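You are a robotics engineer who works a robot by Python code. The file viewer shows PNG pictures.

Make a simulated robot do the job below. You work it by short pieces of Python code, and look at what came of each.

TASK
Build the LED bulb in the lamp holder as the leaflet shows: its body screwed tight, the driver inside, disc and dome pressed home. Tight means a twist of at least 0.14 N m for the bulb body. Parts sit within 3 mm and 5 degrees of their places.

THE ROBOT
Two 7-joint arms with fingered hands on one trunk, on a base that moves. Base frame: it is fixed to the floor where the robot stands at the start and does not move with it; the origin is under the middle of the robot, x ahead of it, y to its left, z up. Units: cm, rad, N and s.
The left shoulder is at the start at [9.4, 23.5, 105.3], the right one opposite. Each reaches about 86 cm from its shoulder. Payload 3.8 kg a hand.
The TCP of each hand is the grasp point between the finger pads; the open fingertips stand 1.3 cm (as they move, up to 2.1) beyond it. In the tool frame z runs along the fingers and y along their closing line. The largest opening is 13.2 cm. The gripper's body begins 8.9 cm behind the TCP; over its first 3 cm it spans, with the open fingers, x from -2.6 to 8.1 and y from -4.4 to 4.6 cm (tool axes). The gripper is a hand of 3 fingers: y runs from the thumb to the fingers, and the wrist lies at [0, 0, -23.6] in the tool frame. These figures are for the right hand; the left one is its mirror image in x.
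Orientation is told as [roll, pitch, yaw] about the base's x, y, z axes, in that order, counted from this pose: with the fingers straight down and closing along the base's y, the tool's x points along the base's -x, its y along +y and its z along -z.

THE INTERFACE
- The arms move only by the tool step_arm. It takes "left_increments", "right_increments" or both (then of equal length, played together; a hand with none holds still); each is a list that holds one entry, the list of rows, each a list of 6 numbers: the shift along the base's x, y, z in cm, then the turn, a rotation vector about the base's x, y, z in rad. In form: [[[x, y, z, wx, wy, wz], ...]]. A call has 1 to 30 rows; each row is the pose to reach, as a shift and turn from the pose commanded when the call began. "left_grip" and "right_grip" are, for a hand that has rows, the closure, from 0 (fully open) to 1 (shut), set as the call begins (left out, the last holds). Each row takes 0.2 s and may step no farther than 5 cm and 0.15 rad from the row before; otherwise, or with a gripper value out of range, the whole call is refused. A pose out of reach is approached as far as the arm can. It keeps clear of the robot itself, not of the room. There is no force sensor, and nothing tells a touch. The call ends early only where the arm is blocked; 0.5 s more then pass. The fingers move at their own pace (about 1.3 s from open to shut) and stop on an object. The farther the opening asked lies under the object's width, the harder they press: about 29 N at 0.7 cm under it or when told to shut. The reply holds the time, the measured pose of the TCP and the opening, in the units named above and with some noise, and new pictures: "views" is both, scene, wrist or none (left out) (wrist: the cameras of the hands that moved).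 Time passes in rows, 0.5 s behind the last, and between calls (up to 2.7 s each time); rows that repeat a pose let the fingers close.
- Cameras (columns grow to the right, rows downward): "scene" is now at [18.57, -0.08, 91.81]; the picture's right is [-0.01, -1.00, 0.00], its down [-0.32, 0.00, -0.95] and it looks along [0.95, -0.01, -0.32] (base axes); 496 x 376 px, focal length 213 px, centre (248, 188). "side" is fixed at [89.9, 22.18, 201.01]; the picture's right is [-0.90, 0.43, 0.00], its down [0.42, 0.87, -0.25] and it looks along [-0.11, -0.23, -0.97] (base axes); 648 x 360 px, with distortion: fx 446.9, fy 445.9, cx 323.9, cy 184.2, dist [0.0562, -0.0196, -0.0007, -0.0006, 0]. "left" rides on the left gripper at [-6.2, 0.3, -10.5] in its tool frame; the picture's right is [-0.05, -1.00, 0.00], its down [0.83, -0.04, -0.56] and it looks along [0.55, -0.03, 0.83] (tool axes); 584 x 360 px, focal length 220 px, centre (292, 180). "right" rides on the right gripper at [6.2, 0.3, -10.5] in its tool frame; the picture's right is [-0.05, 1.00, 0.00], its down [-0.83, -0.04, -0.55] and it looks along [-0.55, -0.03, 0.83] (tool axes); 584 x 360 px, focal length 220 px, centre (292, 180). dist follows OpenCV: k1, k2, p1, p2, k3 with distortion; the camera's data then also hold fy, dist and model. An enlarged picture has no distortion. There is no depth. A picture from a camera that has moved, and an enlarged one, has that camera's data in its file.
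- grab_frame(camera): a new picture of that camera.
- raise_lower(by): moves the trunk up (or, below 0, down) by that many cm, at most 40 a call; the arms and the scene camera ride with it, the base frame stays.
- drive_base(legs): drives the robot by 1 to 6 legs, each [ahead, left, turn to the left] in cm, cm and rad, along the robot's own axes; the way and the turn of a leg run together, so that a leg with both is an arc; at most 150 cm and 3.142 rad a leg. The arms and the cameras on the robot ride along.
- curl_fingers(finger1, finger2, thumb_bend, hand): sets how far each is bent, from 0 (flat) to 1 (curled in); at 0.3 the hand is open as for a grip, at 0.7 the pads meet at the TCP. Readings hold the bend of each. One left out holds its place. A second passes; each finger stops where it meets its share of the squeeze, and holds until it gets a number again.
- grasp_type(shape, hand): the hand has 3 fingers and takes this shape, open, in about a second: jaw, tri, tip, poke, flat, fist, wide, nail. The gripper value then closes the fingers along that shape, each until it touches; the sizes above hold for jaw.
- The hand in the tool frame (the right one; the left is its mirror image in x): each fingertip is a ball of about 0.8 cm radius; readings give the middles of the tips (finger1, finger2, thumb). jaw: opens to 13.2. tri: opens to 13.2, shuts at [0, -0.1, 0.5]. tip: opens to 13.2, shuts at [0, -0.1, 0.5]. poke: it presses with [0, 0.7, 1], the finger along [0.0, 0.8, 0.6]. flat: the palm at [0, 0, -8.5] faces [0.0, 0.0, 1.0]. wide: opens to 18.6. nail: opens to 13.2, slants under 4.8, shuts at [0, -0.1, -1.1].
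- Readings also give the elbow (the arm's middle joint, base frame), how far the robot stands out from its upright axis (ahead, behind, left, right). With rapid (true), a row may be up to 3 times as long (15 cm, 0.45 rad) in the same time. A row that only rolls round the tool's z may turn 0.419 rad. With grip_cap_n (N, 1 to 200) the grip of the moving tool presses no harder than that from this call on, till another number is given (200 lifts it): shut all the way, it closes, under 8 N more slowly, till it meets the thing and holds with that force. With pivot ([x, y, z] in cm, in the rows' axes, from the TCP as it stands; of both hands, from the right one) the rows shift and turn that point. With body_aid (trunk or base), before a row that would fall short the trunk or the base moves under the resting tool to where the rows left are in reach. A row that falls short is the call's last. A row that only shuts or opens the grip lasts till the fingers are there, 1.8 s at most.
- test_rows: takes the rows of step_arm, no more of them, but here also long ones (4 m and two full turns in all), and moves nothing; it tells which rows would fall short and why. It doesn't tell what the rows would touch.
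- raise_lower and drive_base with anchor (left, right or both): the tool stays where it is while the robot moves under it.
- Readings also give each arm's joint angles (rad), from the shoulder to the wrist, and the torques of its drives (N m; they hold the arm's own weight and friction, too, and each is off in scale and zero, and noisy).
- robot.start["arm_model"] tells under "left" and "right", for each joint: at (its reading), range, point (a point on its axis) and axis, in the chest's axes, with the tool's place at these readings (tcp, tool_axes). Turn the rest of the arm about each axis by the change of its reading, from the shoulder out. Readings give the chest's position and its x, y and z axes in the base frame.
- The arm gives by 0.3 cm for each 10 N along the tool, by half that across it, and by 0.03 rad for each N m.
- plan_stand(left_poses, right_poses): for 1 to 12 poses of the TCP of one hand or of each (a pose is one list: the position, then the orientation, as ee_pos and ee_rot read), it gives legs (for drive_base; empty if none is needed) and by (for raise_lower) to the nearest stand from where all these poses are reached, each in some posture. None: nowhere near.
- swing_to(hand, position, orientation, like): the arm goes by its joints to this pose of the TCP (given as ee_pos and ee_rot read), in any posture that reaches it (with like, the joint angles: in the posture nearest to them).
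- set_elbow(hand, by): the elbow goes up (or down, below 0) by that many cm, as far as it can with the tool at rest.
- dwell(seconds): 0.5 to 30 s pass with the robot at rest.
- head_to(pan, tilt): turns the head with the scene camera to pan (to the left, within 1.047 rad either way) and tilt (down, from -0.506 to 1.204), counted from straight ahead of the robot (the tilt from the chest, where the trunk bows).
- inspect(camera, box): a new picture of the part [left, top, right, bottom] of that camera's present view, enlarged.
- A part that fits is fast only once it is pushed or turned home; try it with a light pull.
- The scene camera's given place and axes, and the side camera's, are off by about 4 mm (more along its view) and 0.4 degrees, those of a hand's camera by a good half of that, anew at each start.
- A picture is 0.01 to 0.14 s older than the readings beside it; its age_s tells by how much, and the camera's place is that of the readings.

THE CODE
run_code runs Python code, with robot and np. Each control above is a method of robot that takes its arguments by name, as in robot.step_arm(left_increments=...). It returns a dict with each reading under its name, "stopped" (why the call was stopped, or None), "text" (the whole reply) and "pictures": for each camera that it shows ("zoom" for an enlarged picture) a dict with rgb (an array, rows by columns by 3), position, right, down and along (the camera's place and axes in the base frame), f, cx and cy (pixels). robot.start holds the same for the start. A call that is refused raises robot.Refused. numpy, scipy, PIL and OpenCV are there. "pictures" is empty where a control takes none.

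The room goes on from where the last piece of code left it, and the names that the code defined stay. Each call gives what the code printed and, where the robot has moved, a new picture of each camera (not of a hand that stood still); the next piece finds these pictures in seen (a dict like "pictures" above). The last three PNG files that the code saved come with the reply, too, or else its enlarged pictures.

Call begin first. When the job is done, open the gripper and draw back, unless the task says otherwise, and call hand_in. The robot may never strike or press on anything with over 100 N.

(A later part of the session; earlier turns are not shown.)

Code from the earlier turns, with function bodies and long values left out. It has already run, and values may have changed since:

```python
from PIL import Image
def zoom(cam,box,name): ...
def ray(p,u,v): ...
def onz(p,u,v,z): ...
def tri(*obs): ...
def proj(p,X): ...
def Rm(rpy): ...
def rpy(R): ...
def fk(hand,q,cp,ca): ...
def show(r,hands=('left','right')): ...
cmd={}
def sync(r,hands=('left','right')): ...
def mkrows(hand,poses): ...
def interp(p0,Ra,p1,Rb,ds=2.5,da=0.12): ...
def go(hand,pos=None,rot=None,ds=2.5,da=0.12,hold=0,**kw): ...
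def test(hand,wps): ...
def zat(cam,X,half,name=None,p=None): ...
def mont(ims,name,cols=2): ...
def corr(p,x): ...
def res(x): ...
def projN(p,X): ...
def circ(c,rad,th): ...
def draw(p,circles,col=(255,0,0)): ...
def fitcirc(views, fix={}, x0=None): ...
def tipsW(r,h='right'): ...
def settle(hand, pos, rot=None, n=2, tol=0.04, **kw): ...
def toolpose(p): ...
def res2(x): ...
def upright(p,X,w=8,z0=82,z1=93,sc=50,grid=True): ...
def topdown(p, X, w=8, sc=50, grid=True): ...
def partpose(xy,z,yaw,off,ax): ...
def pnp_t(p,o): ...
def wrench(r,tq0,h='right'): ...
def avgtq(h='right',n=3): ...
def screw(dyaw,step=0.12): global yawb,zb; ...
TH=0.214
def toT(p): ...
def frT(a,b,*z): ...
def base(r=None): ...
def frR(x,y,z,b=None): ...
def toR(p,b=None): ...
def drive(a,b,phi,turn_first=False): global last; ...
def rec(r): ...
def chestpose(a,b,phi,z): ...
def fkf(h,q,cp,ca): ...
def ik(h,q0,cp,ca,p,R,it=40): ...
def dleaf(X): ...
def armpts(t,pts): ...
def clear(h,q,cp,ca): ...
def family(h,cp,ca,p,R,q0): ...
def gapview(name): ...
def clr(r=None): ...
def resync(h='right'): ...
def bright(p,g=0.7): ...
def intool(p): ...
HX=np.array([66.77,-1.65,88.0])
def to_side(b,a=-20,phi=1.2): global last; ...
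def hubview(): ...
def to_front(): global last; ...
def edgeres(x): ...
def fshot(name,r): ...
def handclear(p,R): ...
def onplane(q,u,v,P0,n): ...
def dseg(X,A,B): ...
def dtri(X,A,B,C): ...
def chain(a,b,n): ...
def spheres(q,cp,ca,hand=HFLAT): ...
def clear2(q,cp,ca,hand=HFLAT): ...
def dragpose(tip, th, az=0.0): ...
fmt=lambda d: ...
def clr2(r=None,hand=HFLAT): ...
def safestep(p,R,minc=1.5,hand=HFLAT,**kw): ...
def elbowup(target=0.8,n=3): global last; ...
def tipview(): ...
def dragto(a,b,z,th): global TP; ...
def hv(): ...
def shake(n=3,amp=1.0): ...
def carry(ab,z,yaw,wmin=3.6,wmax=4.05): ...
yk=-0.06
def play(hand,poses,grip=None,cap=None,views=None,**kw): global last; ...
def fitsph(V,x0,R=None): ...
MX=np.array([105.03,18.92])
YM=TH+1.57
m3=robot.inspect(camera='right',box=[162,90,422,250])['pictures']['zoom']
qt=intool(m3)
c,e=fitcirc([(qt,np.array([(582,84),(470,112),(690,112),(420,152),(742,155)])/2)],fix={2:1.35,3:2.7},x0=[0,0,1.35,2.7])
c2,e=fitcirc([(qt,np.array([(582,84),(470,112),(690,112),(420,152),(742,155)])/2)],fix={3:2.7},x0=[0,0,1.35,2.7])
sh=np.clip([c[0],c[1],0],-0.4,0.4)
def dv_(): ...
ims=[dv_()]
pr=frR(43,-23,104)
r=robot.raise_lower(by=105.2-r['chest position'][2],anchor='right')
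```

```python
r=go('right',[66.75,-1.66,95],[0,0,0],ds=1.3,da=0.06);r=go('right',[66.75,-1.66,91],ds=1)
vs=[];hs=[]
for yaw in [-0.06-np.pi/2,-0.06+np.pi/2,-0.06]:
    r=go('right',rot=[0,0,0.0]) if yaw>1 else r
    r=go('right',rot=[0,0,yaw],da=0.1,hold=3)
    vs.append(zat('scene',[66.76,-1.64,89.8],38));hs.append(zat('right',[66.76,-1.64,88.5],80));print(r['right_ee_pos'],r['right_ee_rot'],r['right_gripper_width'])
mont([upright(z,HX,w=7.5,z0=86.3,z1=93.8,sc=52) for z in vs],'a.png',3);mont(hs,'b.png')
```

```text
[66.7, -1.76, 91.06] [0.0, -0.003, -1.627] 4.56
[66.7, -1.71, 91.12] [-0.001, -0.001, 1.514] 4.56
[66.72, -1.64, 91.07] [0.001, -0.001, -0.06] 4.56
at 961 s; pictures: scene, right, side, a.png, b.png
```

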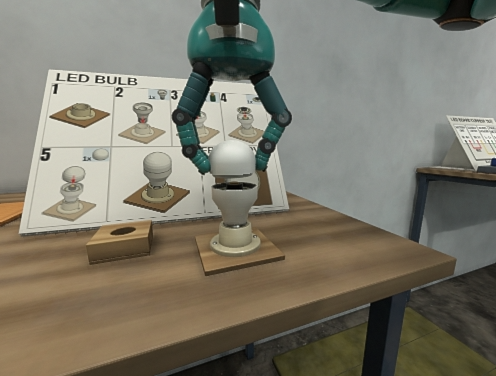

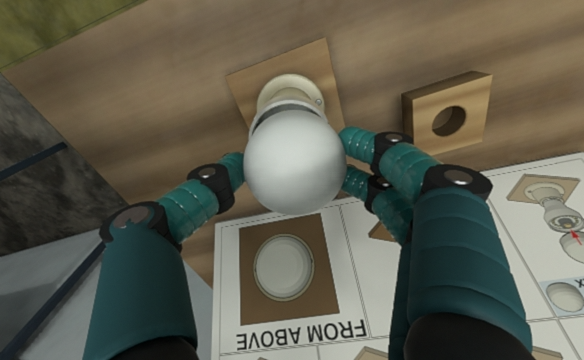

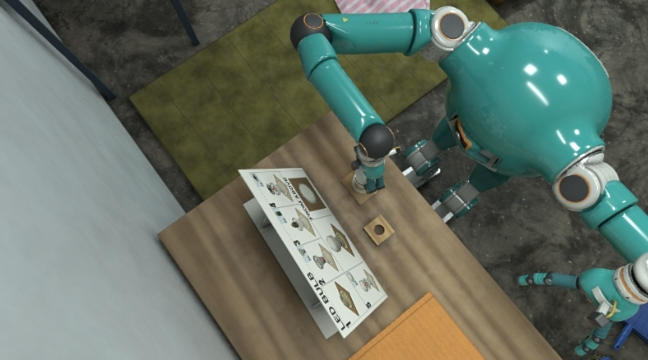

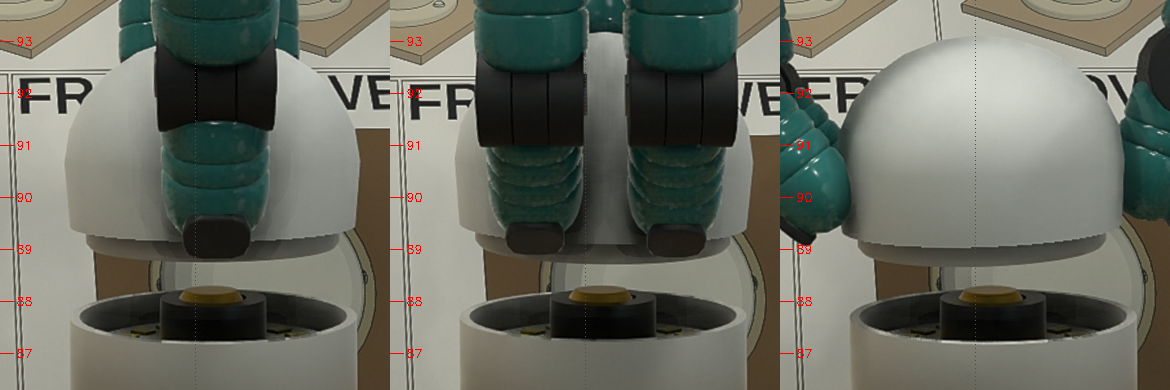

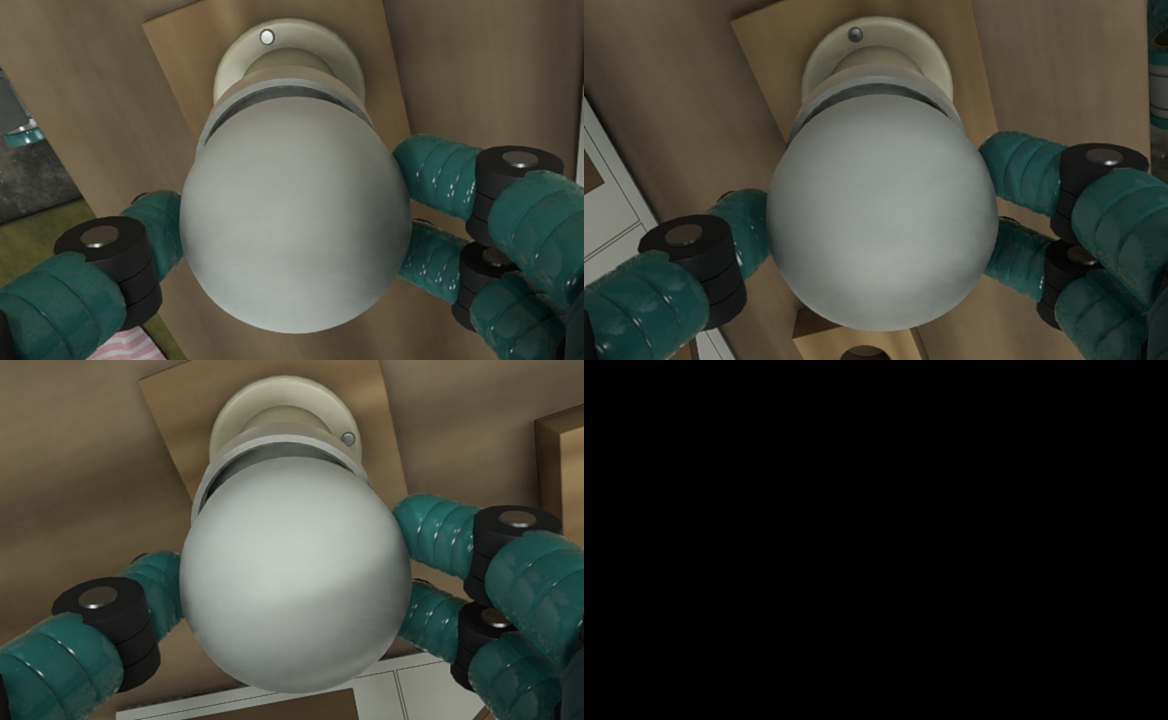

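```python
for h,pts in zip(hs,[[(283,77),(197,148),(225,98),(345,93),(372,125)],[(292,75),(206,140),(232,97),(355,92),(381,125)],[(283,74),(191,160),(220,97),(345,92),(370,128)]]):
    c,e=fitcirc([(intool(h),pts)],fix={2:3.02,3:2.7},x0=[0,0,3,2.7]);print('rim in tool',c,e,'-> rim minus tcp, base axes',toolpose(h)[1]@np.r_[c[:2],0])
MO=[0,0.28,0];MA=[0,-0.03,1];HXY=np.array([66.75,-1.66])
r=go('right',*partpose(HXY,90.2,yk,MO,MA),ds=0.4,hold=3)
z1=zat('scene',[66.76,-1.64,89.3],38);h1=zat('right',[66.76,-1.64,88.5],80)
mont([upright(z1,HX,w=7.5,z0=86.3,z1=93,sc=75),h1],'a.png')
```

```text
rim in tool [ 0.   -0.08  3.02  2.7 ] 0.018 -> rim minus tcp, base axes [-0.08  0.01  0.  ]
rim in tool [-0.02  0.16  3.02  2.7 ] 0.019 -> rim minus tcp, base axes [-0.16  0.03 -0.  ]
rim in tool [ 0.07 -0.1   3.02  2.7 ] 0.027 -> rim minus tcp, base axes [-0.07 -0.09 -0.  ]
at 962 s; pictures: scene, right, side, a.png
```

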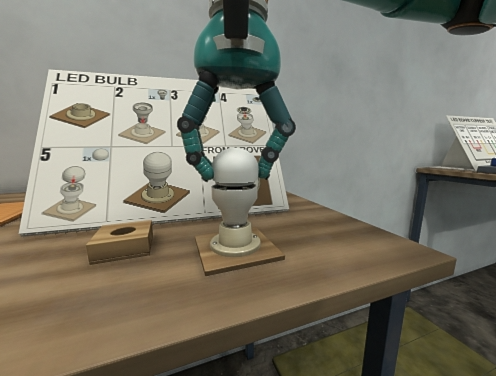

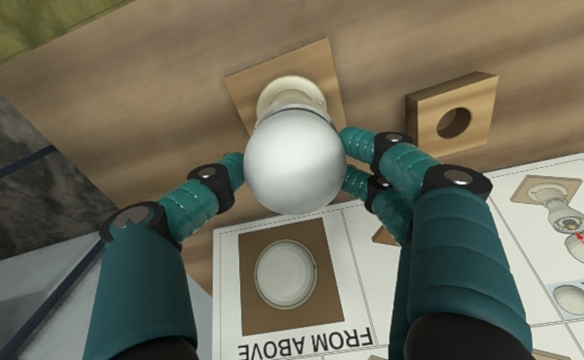

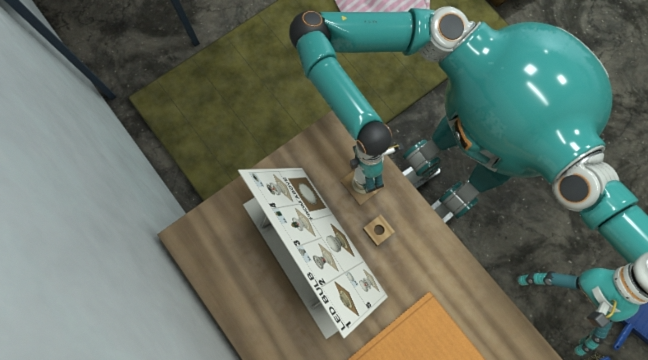

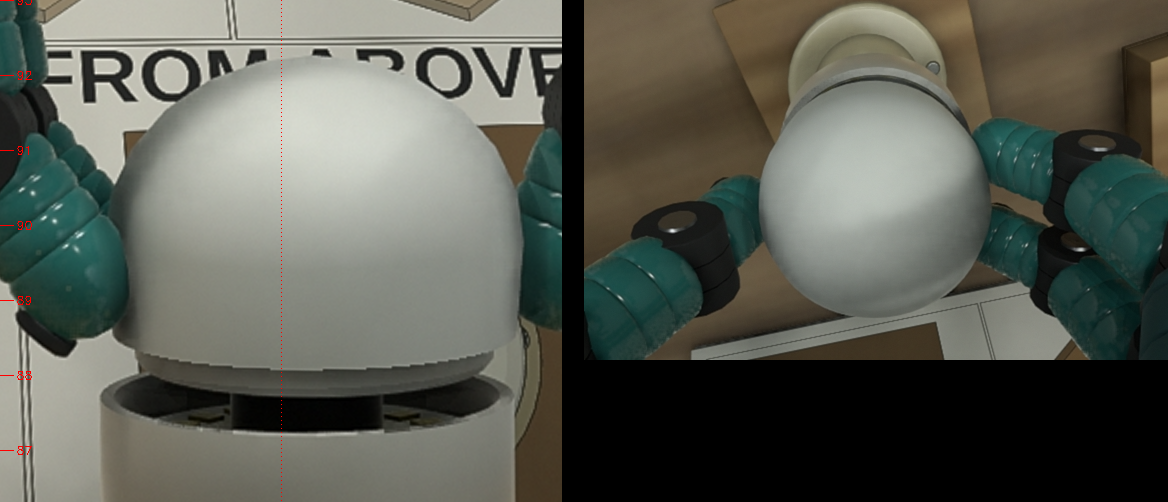

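```python
HXY=np.array([66.65,-1.58])
r=go('right',*partpose(HXY,90.1,yk,MO,MA),hold=2);tq0=avgtq()['right_joint torques'];ims=[]
for zb in [89.9,89.75,89.6,89.45,89.3,89.15,89.0]:
    r=go('right',*partpose(HXY,zb,yk,MO,MA),hold=1);r=avgtq(n=2);F=wrench(r,tq0);print(zb,r['right_ee_pos'],F,r['right_gripper_width'])
    ims.append(upright(zat('scene',[66.76,-1.64,88.5],36),HX,w=7.5,z0=86.3,z1=89.5,sc=75))
    if F[2]>7:break
mont(ims,'a.png',2)
```

```text
89.9 [66.63, -1.89, 89.95] [ 0.11 -0.21 -0.12] 4.62
89.75 [66.54, -1.8, 89.71] [ 0.11 -0.25 -0.11] 4.62
89.6 [66.64, -1.96, 89.66] [ 0.69 -0.18  1.05] 4.62
89.45 [66.76, -1.94, 89.58] [ 1.31 -0.36  2.73] 4.64
89.3 [66.71, -1.9, 89.48] [ 1.17 -0.48  3.29] 4.66
89.15 [66.72, -1.88, 89.44] [ 0.87 -0.78  5.95] 4.7
89.0 [66.77, -1.93, 89.48] [ 0.53 -1.03  8.14] 4.69
at 975 s; pictures: scene, right, side, a.png
```

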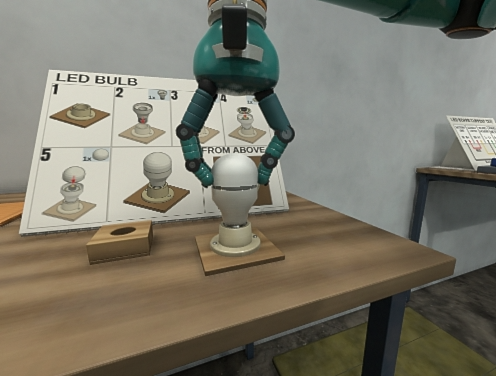

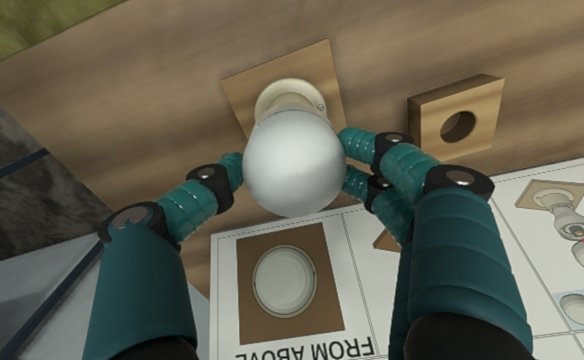

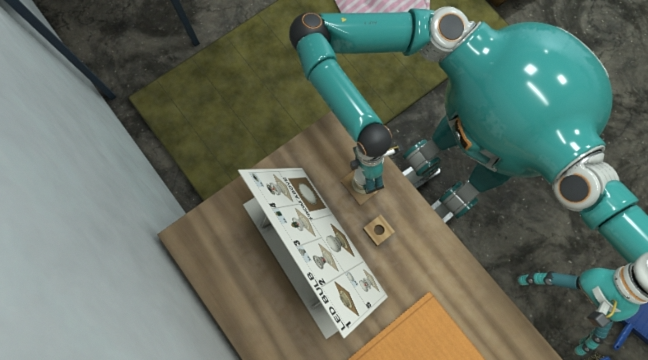

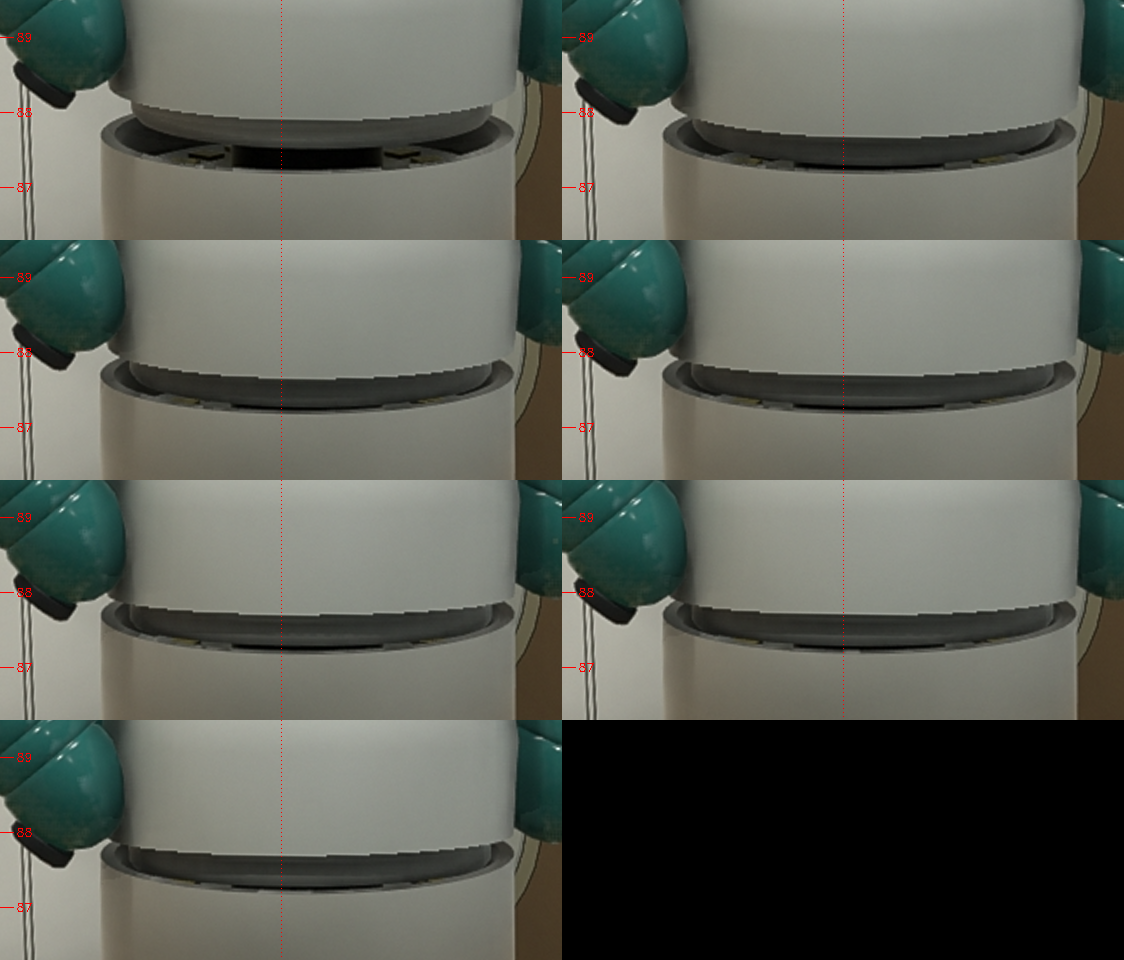

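```python
ims=[]
def seam(): return upright(zat('scene',[66.76,-1.64,88.5],36),HX,w=7.5,z0=86.3,z1=89.5,sc=75)
r=go('right',*partpose(HXY,89.75,yk,MO,MA),ds=0.3,hold=1);ims.append(seam())
HXY=np.array([66.82,-1.56])
r=go('right',*partpose(HXY,89.75,yk,MO,MA),hold=2)
for zb in [89.6,89.45,89.3,89.15,89.0,88.85]:
    r=go('right',*partpose(HXY,zb,yk,MO,MA),hold=1);r=avgtq(n=2);F=wrench(r,tq0);print(zb,r['right_ee_pos'],F,r['right_gripper_width'])
    ims.append(seam())
    if F[2]>7:break
mont(ims,'a.png',2)
```

```text
89.6 [66.94, -1.88, 89.77] [ 0.05 -0.31  1.63] 4.7
89.45 [66.93, -1.81, 89.62] [-0.19 -0.35  3.51] 4.7
89.3 [66.94, -1.8, 89.56] [-1.55 -0.2   5.6 ] 4.7
89.15 [66.83, -1.83, 89.52] [-1.31 -0.23  6.51] 4.69
89.0 [66.81, -1.83, 89.47] [-0.15 -1.31 10.13] 4.69
at 984 s; pictures: scene, side, a.png
```

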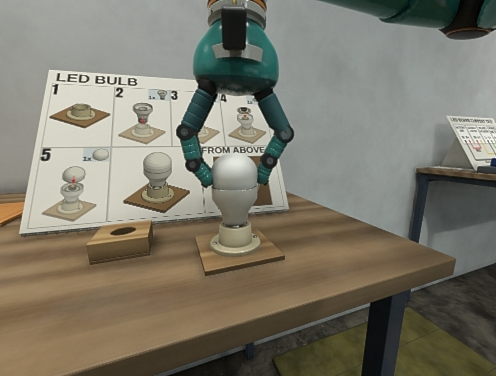

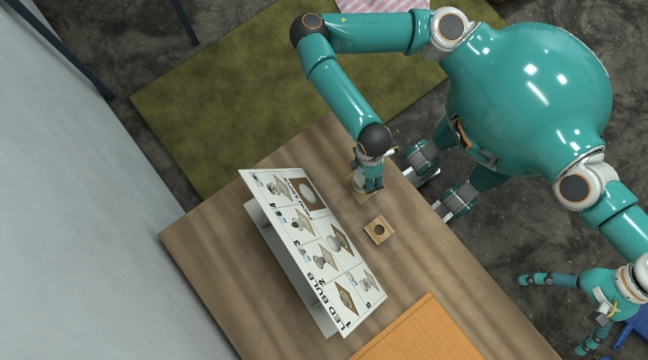

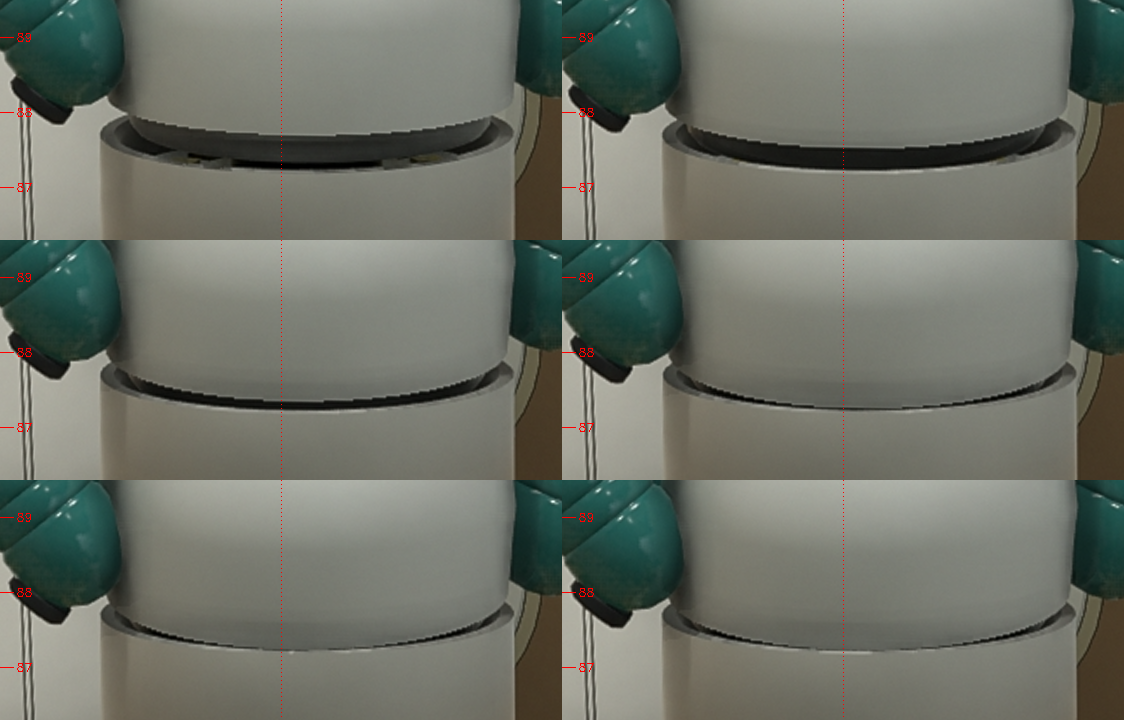

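```python
ims=[]
r=go('right',*partpose(HXY,89.45,yk,MO,MA),ds=0.3,hold=1)
for x in [66.76,66.70,66.64]:
    HXY=np.array([x,-1.58]);r=go('right',*partpose(HXY,89.42,yk,MO,MA),hold=2);r=avgtq(n=2);F=wrench(r,tq0);print(x,r['right_ee_pos'],F);ims.append(seam())
    if F[2]<1.0:break
for zb in [89.25,89.1,88.95]:
    r=go('right',*partpose(HXY,zb,yk,MO,MA),hold=1);r=avgtq(n=2);F=wrench(r,tq0);print(zb,r['right_ee_pos'],F,r['right_gripper_width'])
    ims.append(seam())
    if F[2]>7:break
mont(ims,'a.png',2)
```

```text
66.76 [66.8, -1.82, 89.42] [0.23 0.52 3.97]
66.7 [66.8, -1.8, 89.45] [0.52 0.55 2.96]
66.64 [66.79, -1.89, 89.57] [1.5  1.7  2.62]
89.25 [66.67, -1.93, 89.54] [1.28 1.96 4.71] 4.6
89.1 [66.68, -1.9, 89.49] [ 0.95 -0.24  7.77] 4.6
at 993 s; pictures: scene, side, a.png
```

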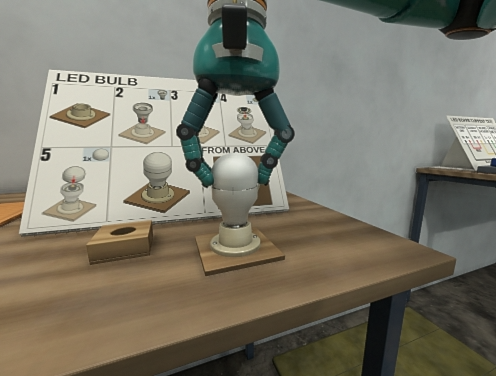

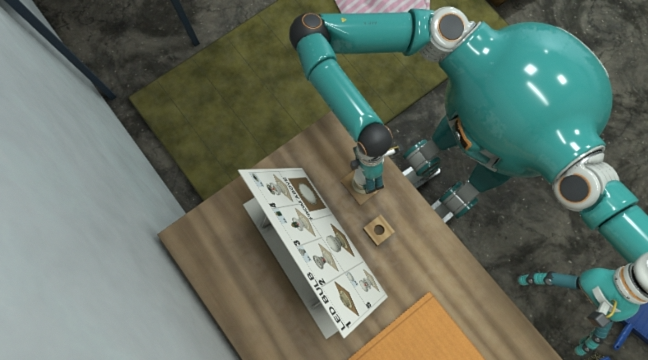

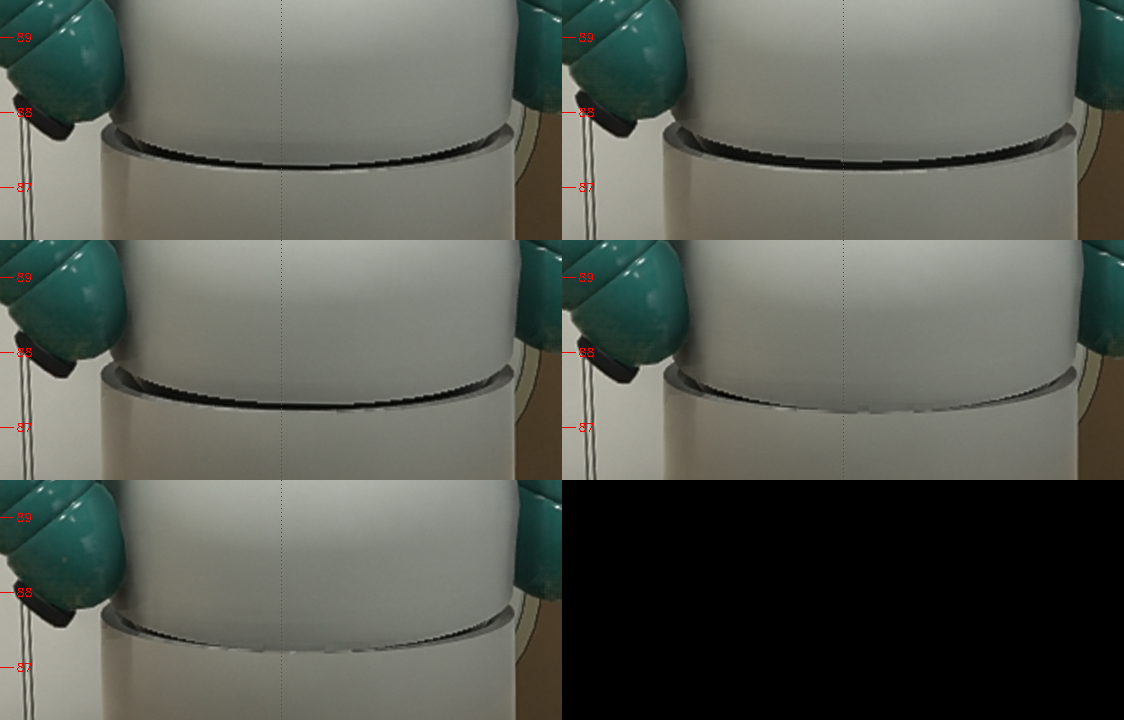

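```python
ims=[];HXY=np.array([66.70,-1.56]);zb=89.2
r=go('right',*partpose(HXY,zb,yk,MO,MA),grip=1.0,cap=20,hold=4);ims.append(seam())
for k in range(6):
    zb-=0.17
    r=go('right',*partpose(HXY,zb,yk,MO,MA),hold=1);r=avgtq(n=2);F=wrench(r,tq0);print(round(zb,2),r['right_ee_pos'],F,r['right_gripper_width'])
    ims.append(seam())
    if F[2]>18:break
mont(ims,'a.png',2)
```

```text
89.03 [66.91, -1.93, 89.3] [ 0.9  -0.77  8.02] 4.62
88.86 [66.67, -1.8, 89.49] [ 0.85 -1.06 10.29] 4.61
88.69 [66.67, -1.79, 89.46] [ 0.4  -1.21 12.74] 4.61
88.52 [66.83, -1.81, 89.43] [ 0.32 -1.19 15.64] 4.62
88.35 [66.72, -1.87, 89.28] [ 0.39 -2.16 18.3 ] 4.62
at 1002 s; pictures: scene, side, a.png
```

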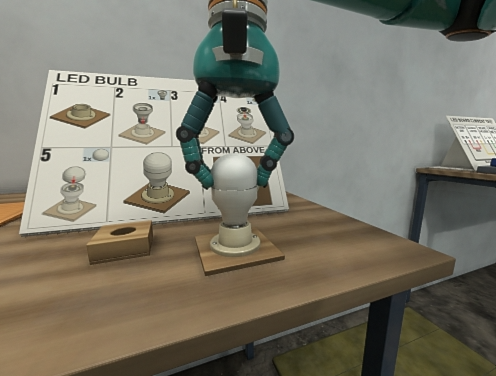

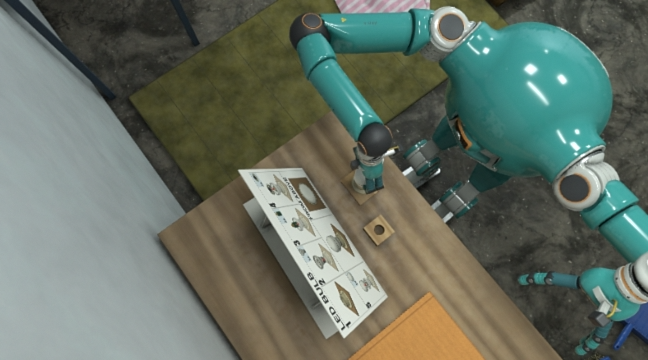

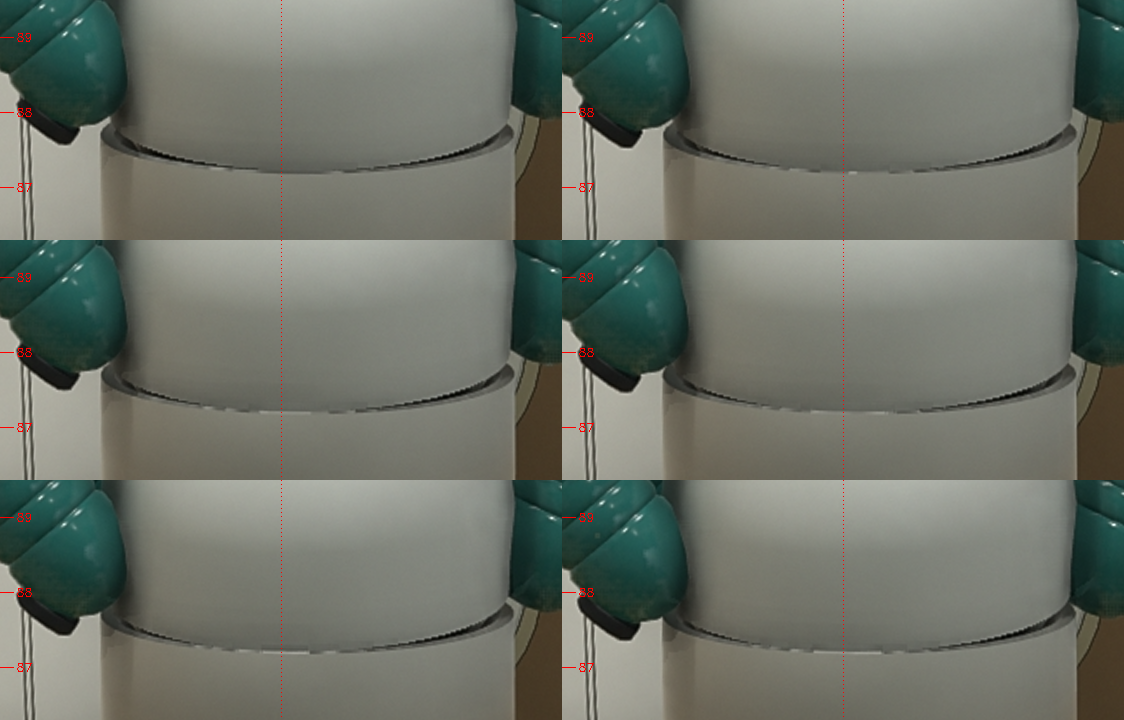

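```python
r=go('right',*partpose(HXY,89.35,yk,MO,MA),ds=0.25,hold=1)
r=go('right',grip=0.35,hold=5);s1=zat('scene',[66.76,-1.64,89.3],38)
r=go('right',[66.75,-1.66,96],[0,0,0],ds=1);r=go('right',rot=[0,0,1.5],grip=0.0);r=go('right',rot=[0,0,2.95])
print(test('right',[([72.5,-1.0,95],[0,0,2.95]),([72.5,-1.0,90],[0,0,2.95])])[:100])
r=go('right',[72.0,-1.2,96],ds=1.5);r=go('right',[72.0,-1.2,90.5],ds=1.5,hold=3);clr2(hand=[])
f1=zat('right',[66.76,-1.64,88.5],65)
mont([upright(s1,HX,w=7.5,z0=86.3,z1=93,sc=75),f1],'a.png')
```

```text
every row is in reach
right fingertips at the last pose, as now bent (base frame): [[72.3, -8.6, 89.
tcpT [16.42 22.47 90.42] elbT [  7.    -5.13 108.63] arm 18.9 hand 9.3 rib 9.3 wall 40.3 table 17.7 dome 34.4 q [ 1.99  1.03 -1.1   1.9   1.73 -1.74 -2.97]
at 1016 s; pictures: scene, right, side, a.png
```

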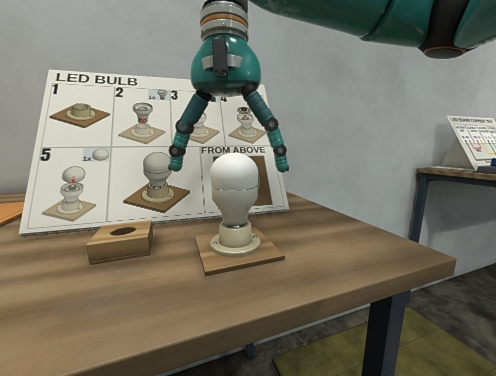

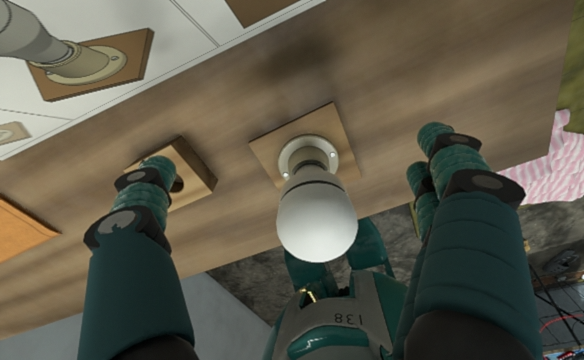

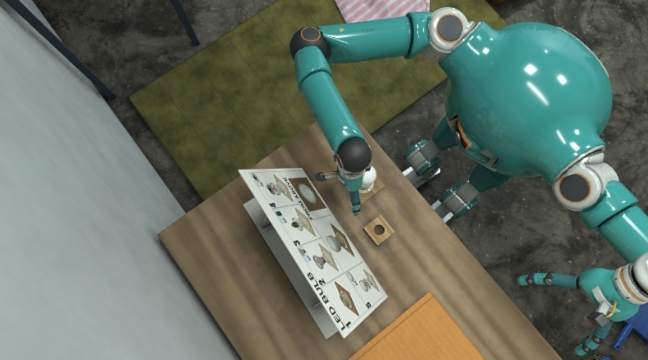

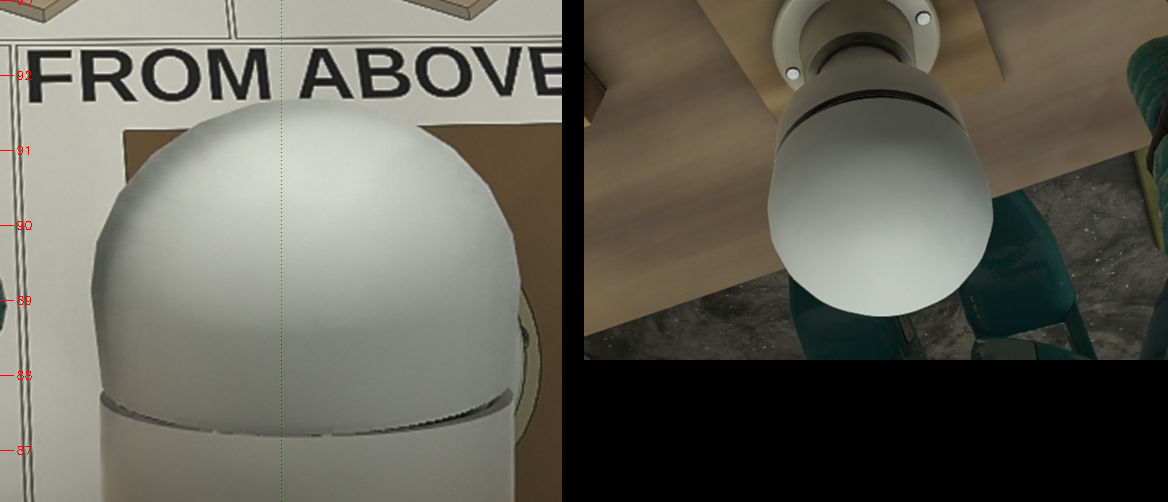

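```python
r=go('right',[75.0,-1.0,87.5],ds=1.0,hold=3);clr2(hand=[])
f2=zat('right',[69.4,-1.64,88.1],30)
Image.fromarray(bright(f2,0.55)).resize((1168,720),Image.LANCZOS).save('a.png')
```

```text
!! None ['right hand out of reach, approached as far as the arm can: row 4 (row 4: joint 7 at its end (1 is at the shoulder); short by 0.7 cm and 0.0 rad)']
tcpT [18.26 22.02 88.4 ] elbT [  8.04  -4.2  103.3 ] arm 16.5 hand 6.8 rib 6.8 wall 38.5 table 15.9 dome 32.2 q [ 1.83  0.94 -0.91  1.83  1.59 -1.87 -3.01]
at 1017 s; pictures: scene, right, side, a.png
```

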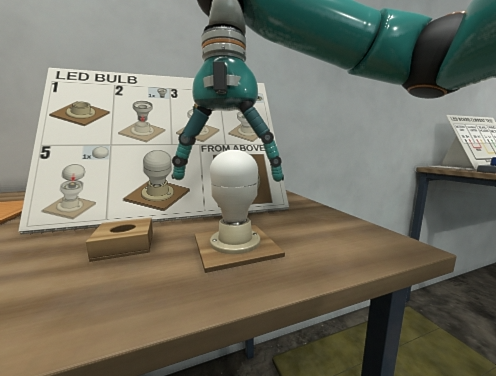

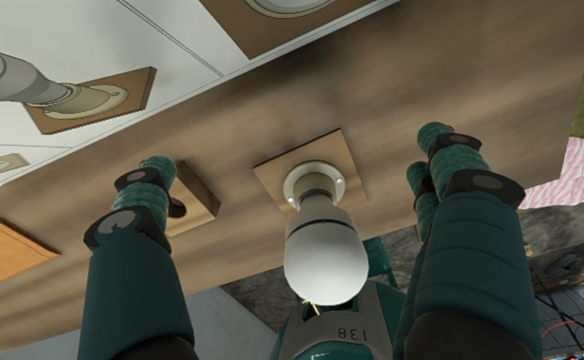

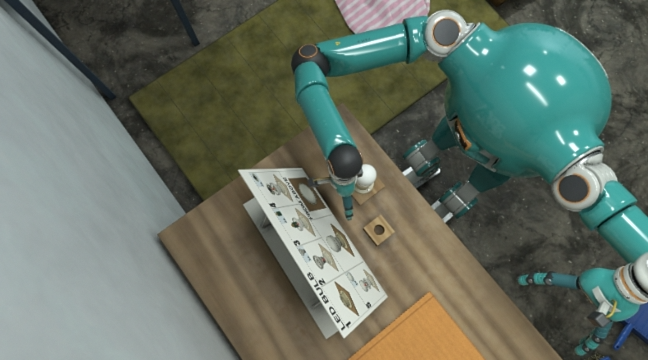

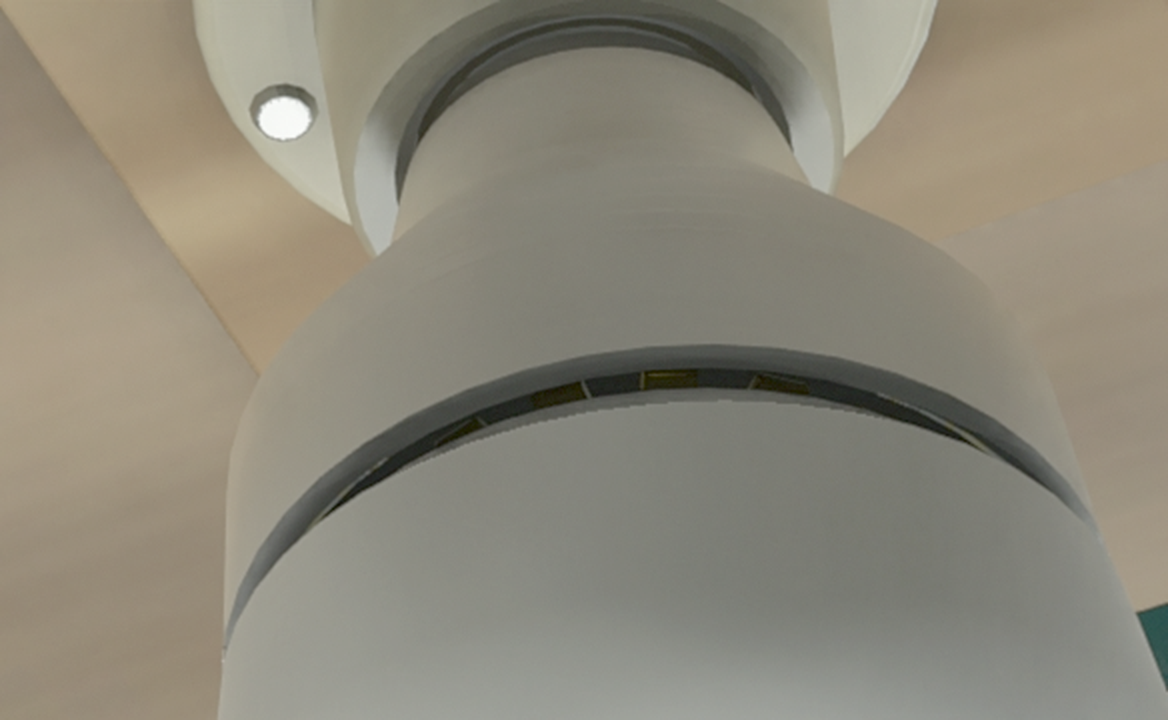

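```python
r=go('right',[72,-1.2,92],ds=1.2);r=go('right',[70,-1.5,97],[0,0,2.0]);r=go('right',[66.8,-1.65,96],[0,0,0.9]);r=go('right',rot=[0,0,yk],grip=0.865,cap=200,hold=4);resync()
HXY=np.array([66.85,-1.63]);PO=[0,0.12,0];zb=93.4
r=go('right',*partpose(HXY,zb,yk,PO,[0,0,1]),ds=0.6,hold=2);tq0=avgtq()['right_joint torques'];print(r['right_fingertips']);ims=[]
def seam2(): return upright(zat('scene',[66.76,-1.64,90],42),HX,w=7.5,z0=86.6,z1=93.5,sc=50)
for k in range(14):
    zb-=0.2
    r=go('right',*partpose(HXY,zb,yk,PO,[0,0,1]),hold=1);r=avgtq(n=2);F=wrench(r,tq0);print(round(zb,2),r['right_ee_pos'],F,r['right_gripper_width'])
    if F[2]>1.5: ims.append(seam2())
    if F[2]>22:break
mont(ims[-9:],'a.png',3)
```

```text
resync [0.18 0.11 0.22] [-6.01  0.18 -4.71]
[[1.21, 1.69, 0.52], [-1.18, 1.7, 0.64], [0.0, -1.85, 0.43]]
93.2 [66.74, -1.72, 93.0] [-0.06  0.55 -0.44] 1.75
93.0 [66.84, -1.82, 92.82] [ 0.04  0.16 -0.3 ] 1.75
92.8 [66.83, -1.72, 92.64] [0.22 0.24 1.71] 1.69
92.6 [66.76, -1.72, 92.56] [-0.08  0.71  2.72] 1.65
92.4 [66.82, -1.73, 92.64] [-0.45  1.19  7.15] 1.76
92.2 [66.81, -1.72, 92.59] [0.52 1.18 9.91] 1.81
92.0 [66.87, -1.63, 92.52] [-0.35  1.25 12.45] 1.92
91.8 [66.82, -1.68, 92.52] [ 0.33  1.34 16.45] 1.83
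91.6 [66.89, -1.6, 92.57] [-1.38 -0.2  23.25] 1.78
at 1044 s; pictures: scene, right, side, a.png
```

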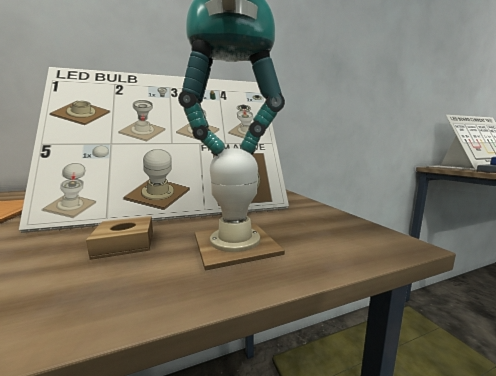

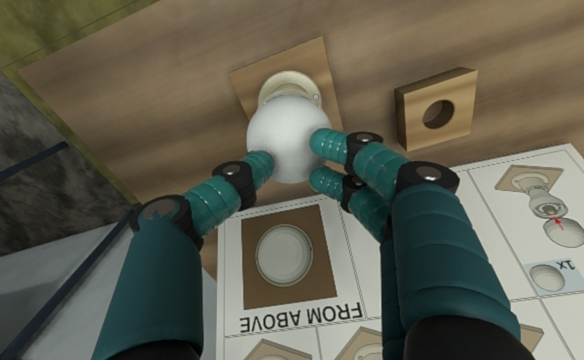

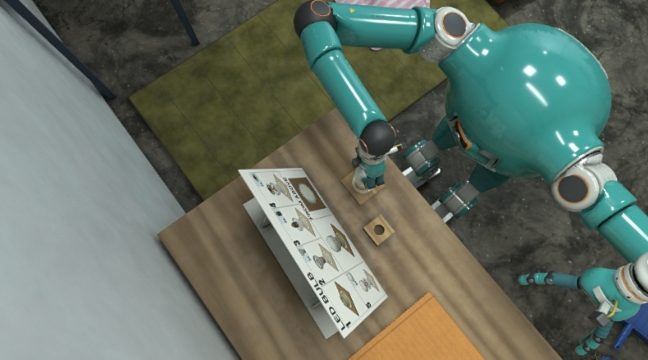

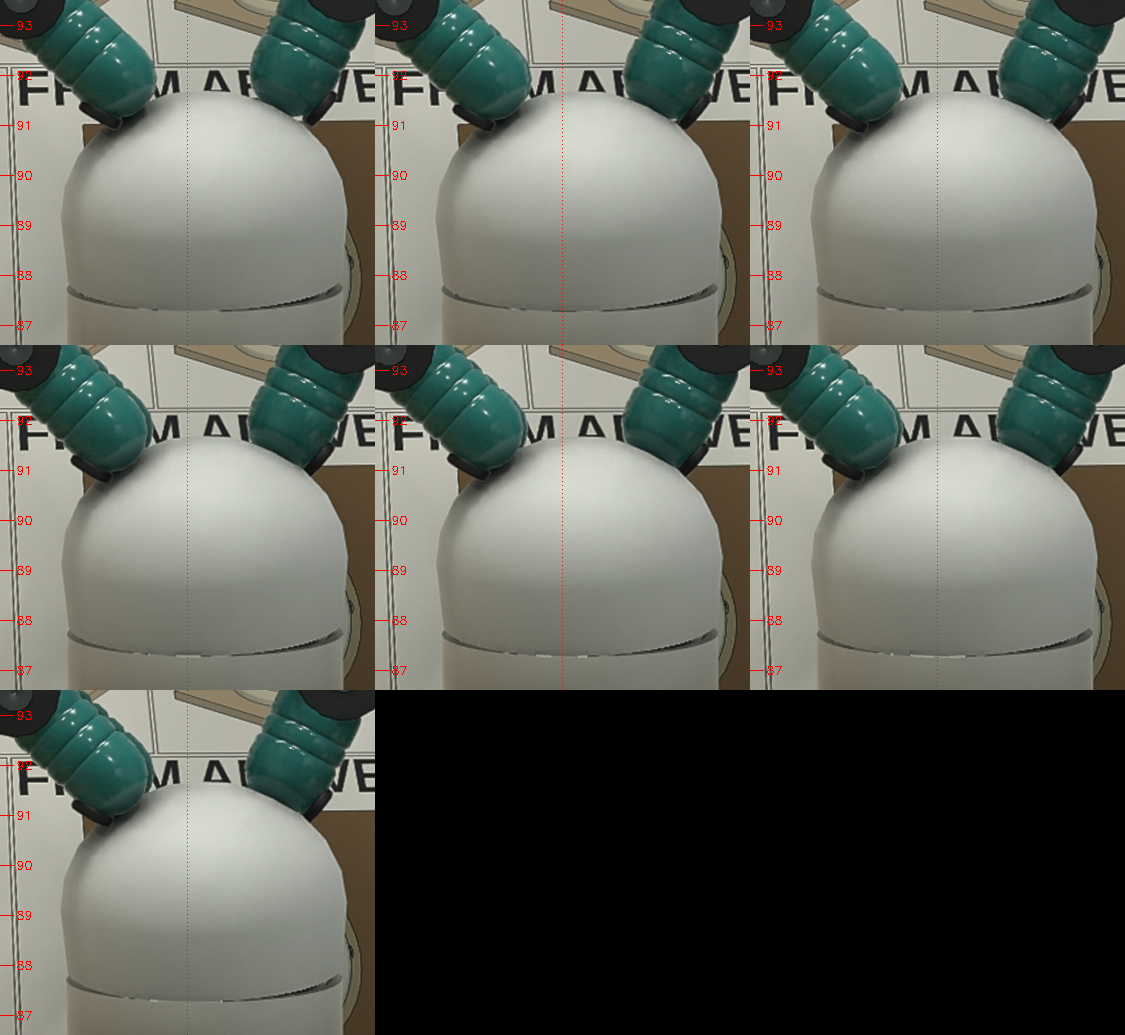

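```python
ims=[];zb=92.45
r=go('right',*partpose(HXY,zb,yk,PO,[0,0,1]),ds=0.25,hold=2);r=avgtq(n=2);print(wrench(r,tq0));ims.append(seam())
for dx in [0.15,0.3,0.45,0.6]:
    r=go('right',*partpose(HXY+[dx,0],zb,yk,PO,[0,0,1]),hold=2);r=avgtq(n=2);F=wrench(r,tq0);print(dx,r['right_ee_pos'],F);ims.append(seam())
    if abs(F[0])>6:break
mont(ims,'a.png',2)
lf=zat('scene',frT(27.0,45.2,87.5),32,'b.png')
```

```text
[0.38 2.93 5.88]
0.15 [66.84, -1.58, 92.79] [-0.81  2.5   6.16]
0.3 [66.99, -1.7, 92.62] [-1.58  3.25  4.51]
0.45 [67.07, -1.6, 92.56] [-3.33  2.95  5.76]
0.6 [67.29, -1.63, 92.66] [-2.66  3.63  4.88]
at 1055 s; pictures: scene, right, side, a.png, b.png
```

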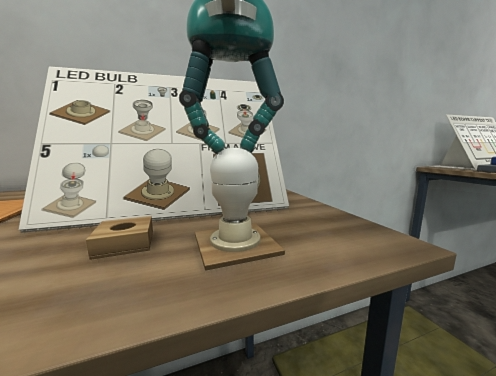

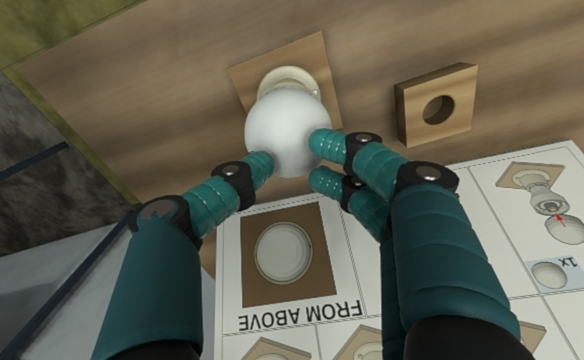

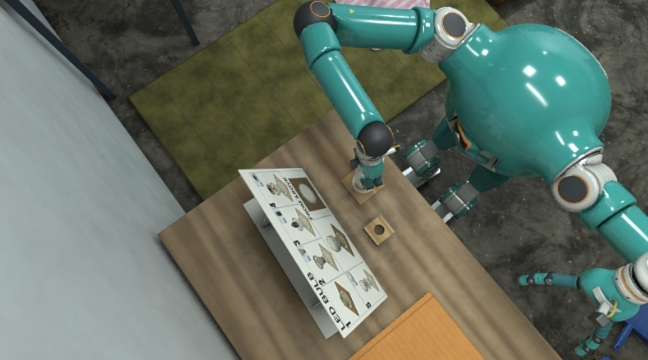

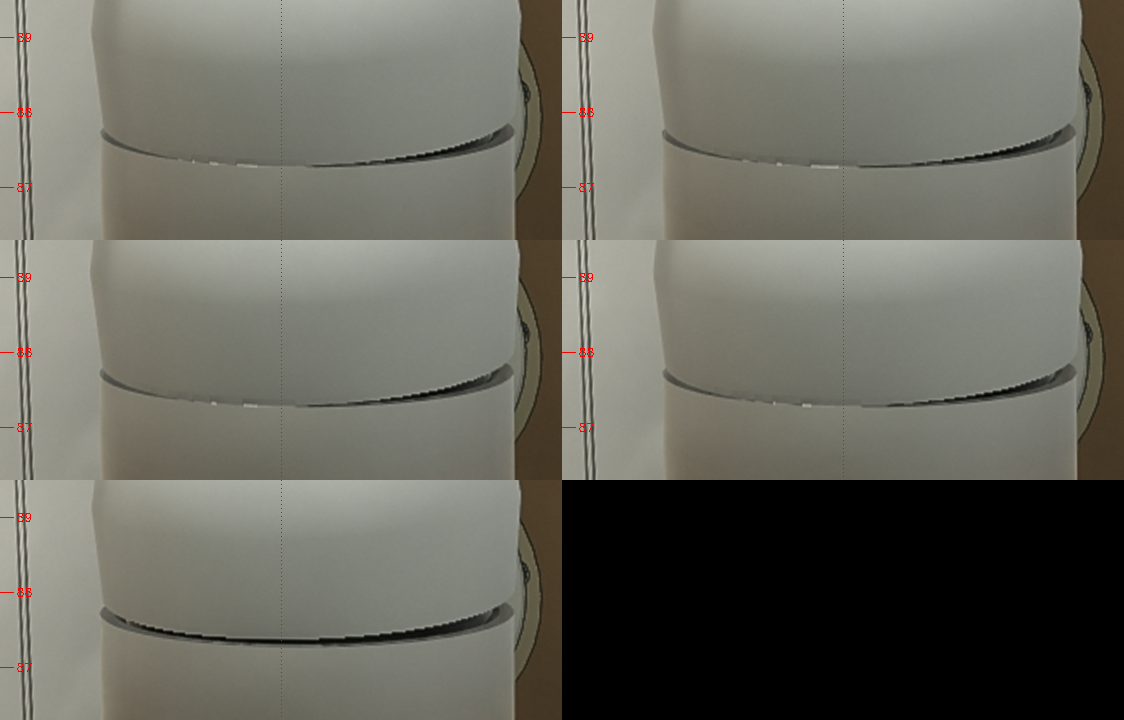

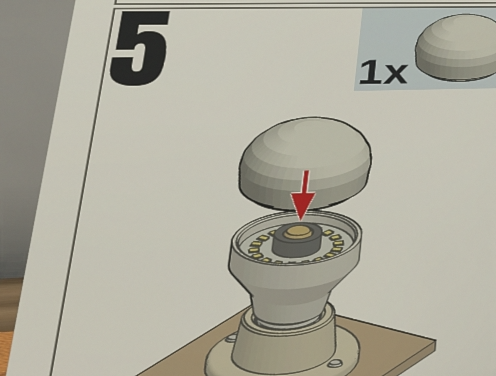

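```python
p,R=partpose(HXY,95.5,yk,PO,[0,0,1])
r=go('right',cmd['right'][0]+[0,0,1.0],ds=0.5)
r=go('right',p,R,ds=1.0,hold=2)
a=seam2()
Image.fromarray(a).save('s.png')
import os
print(sorted(os.listdir('.'),key=os.path.getmtime)[-150:])
```

```text
['now.json', 'printed.txt', 'c.png', 'a.png', 'b.png', '.shown', '.new', '.mark', 'pics', '.link', 's.png']
at 1057 s; pictures: scene, right, side, s.png
```

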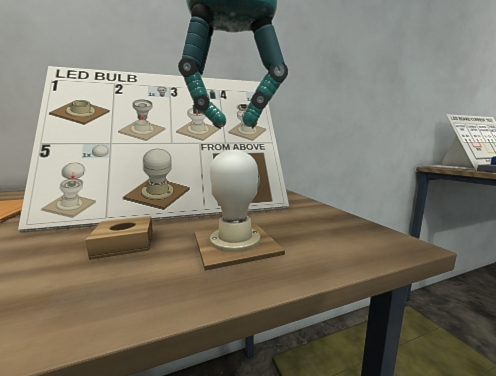

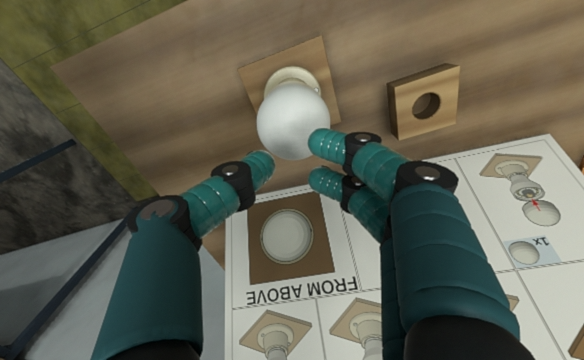

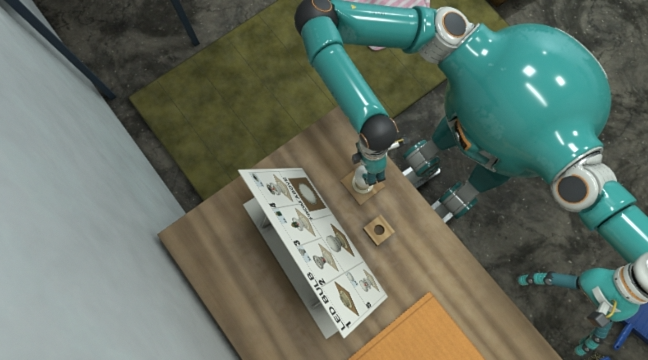

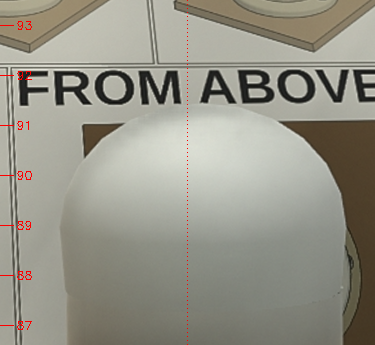

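```python
a=seam()
z=zat('scene',[66.76,-1.64,88.5],34)
z2=zoom('scene',[115,140,205,208],'z2.png')
z3=zoom('scene',[25,140,125,220],'z3.png')
mont([z,z2,z3,a],'s.png',2)
print(z['rgb'].shape)
```

```text
(376, 496, 3)
at 1057 s; pictures: z2.png, z3.png, s.png
```

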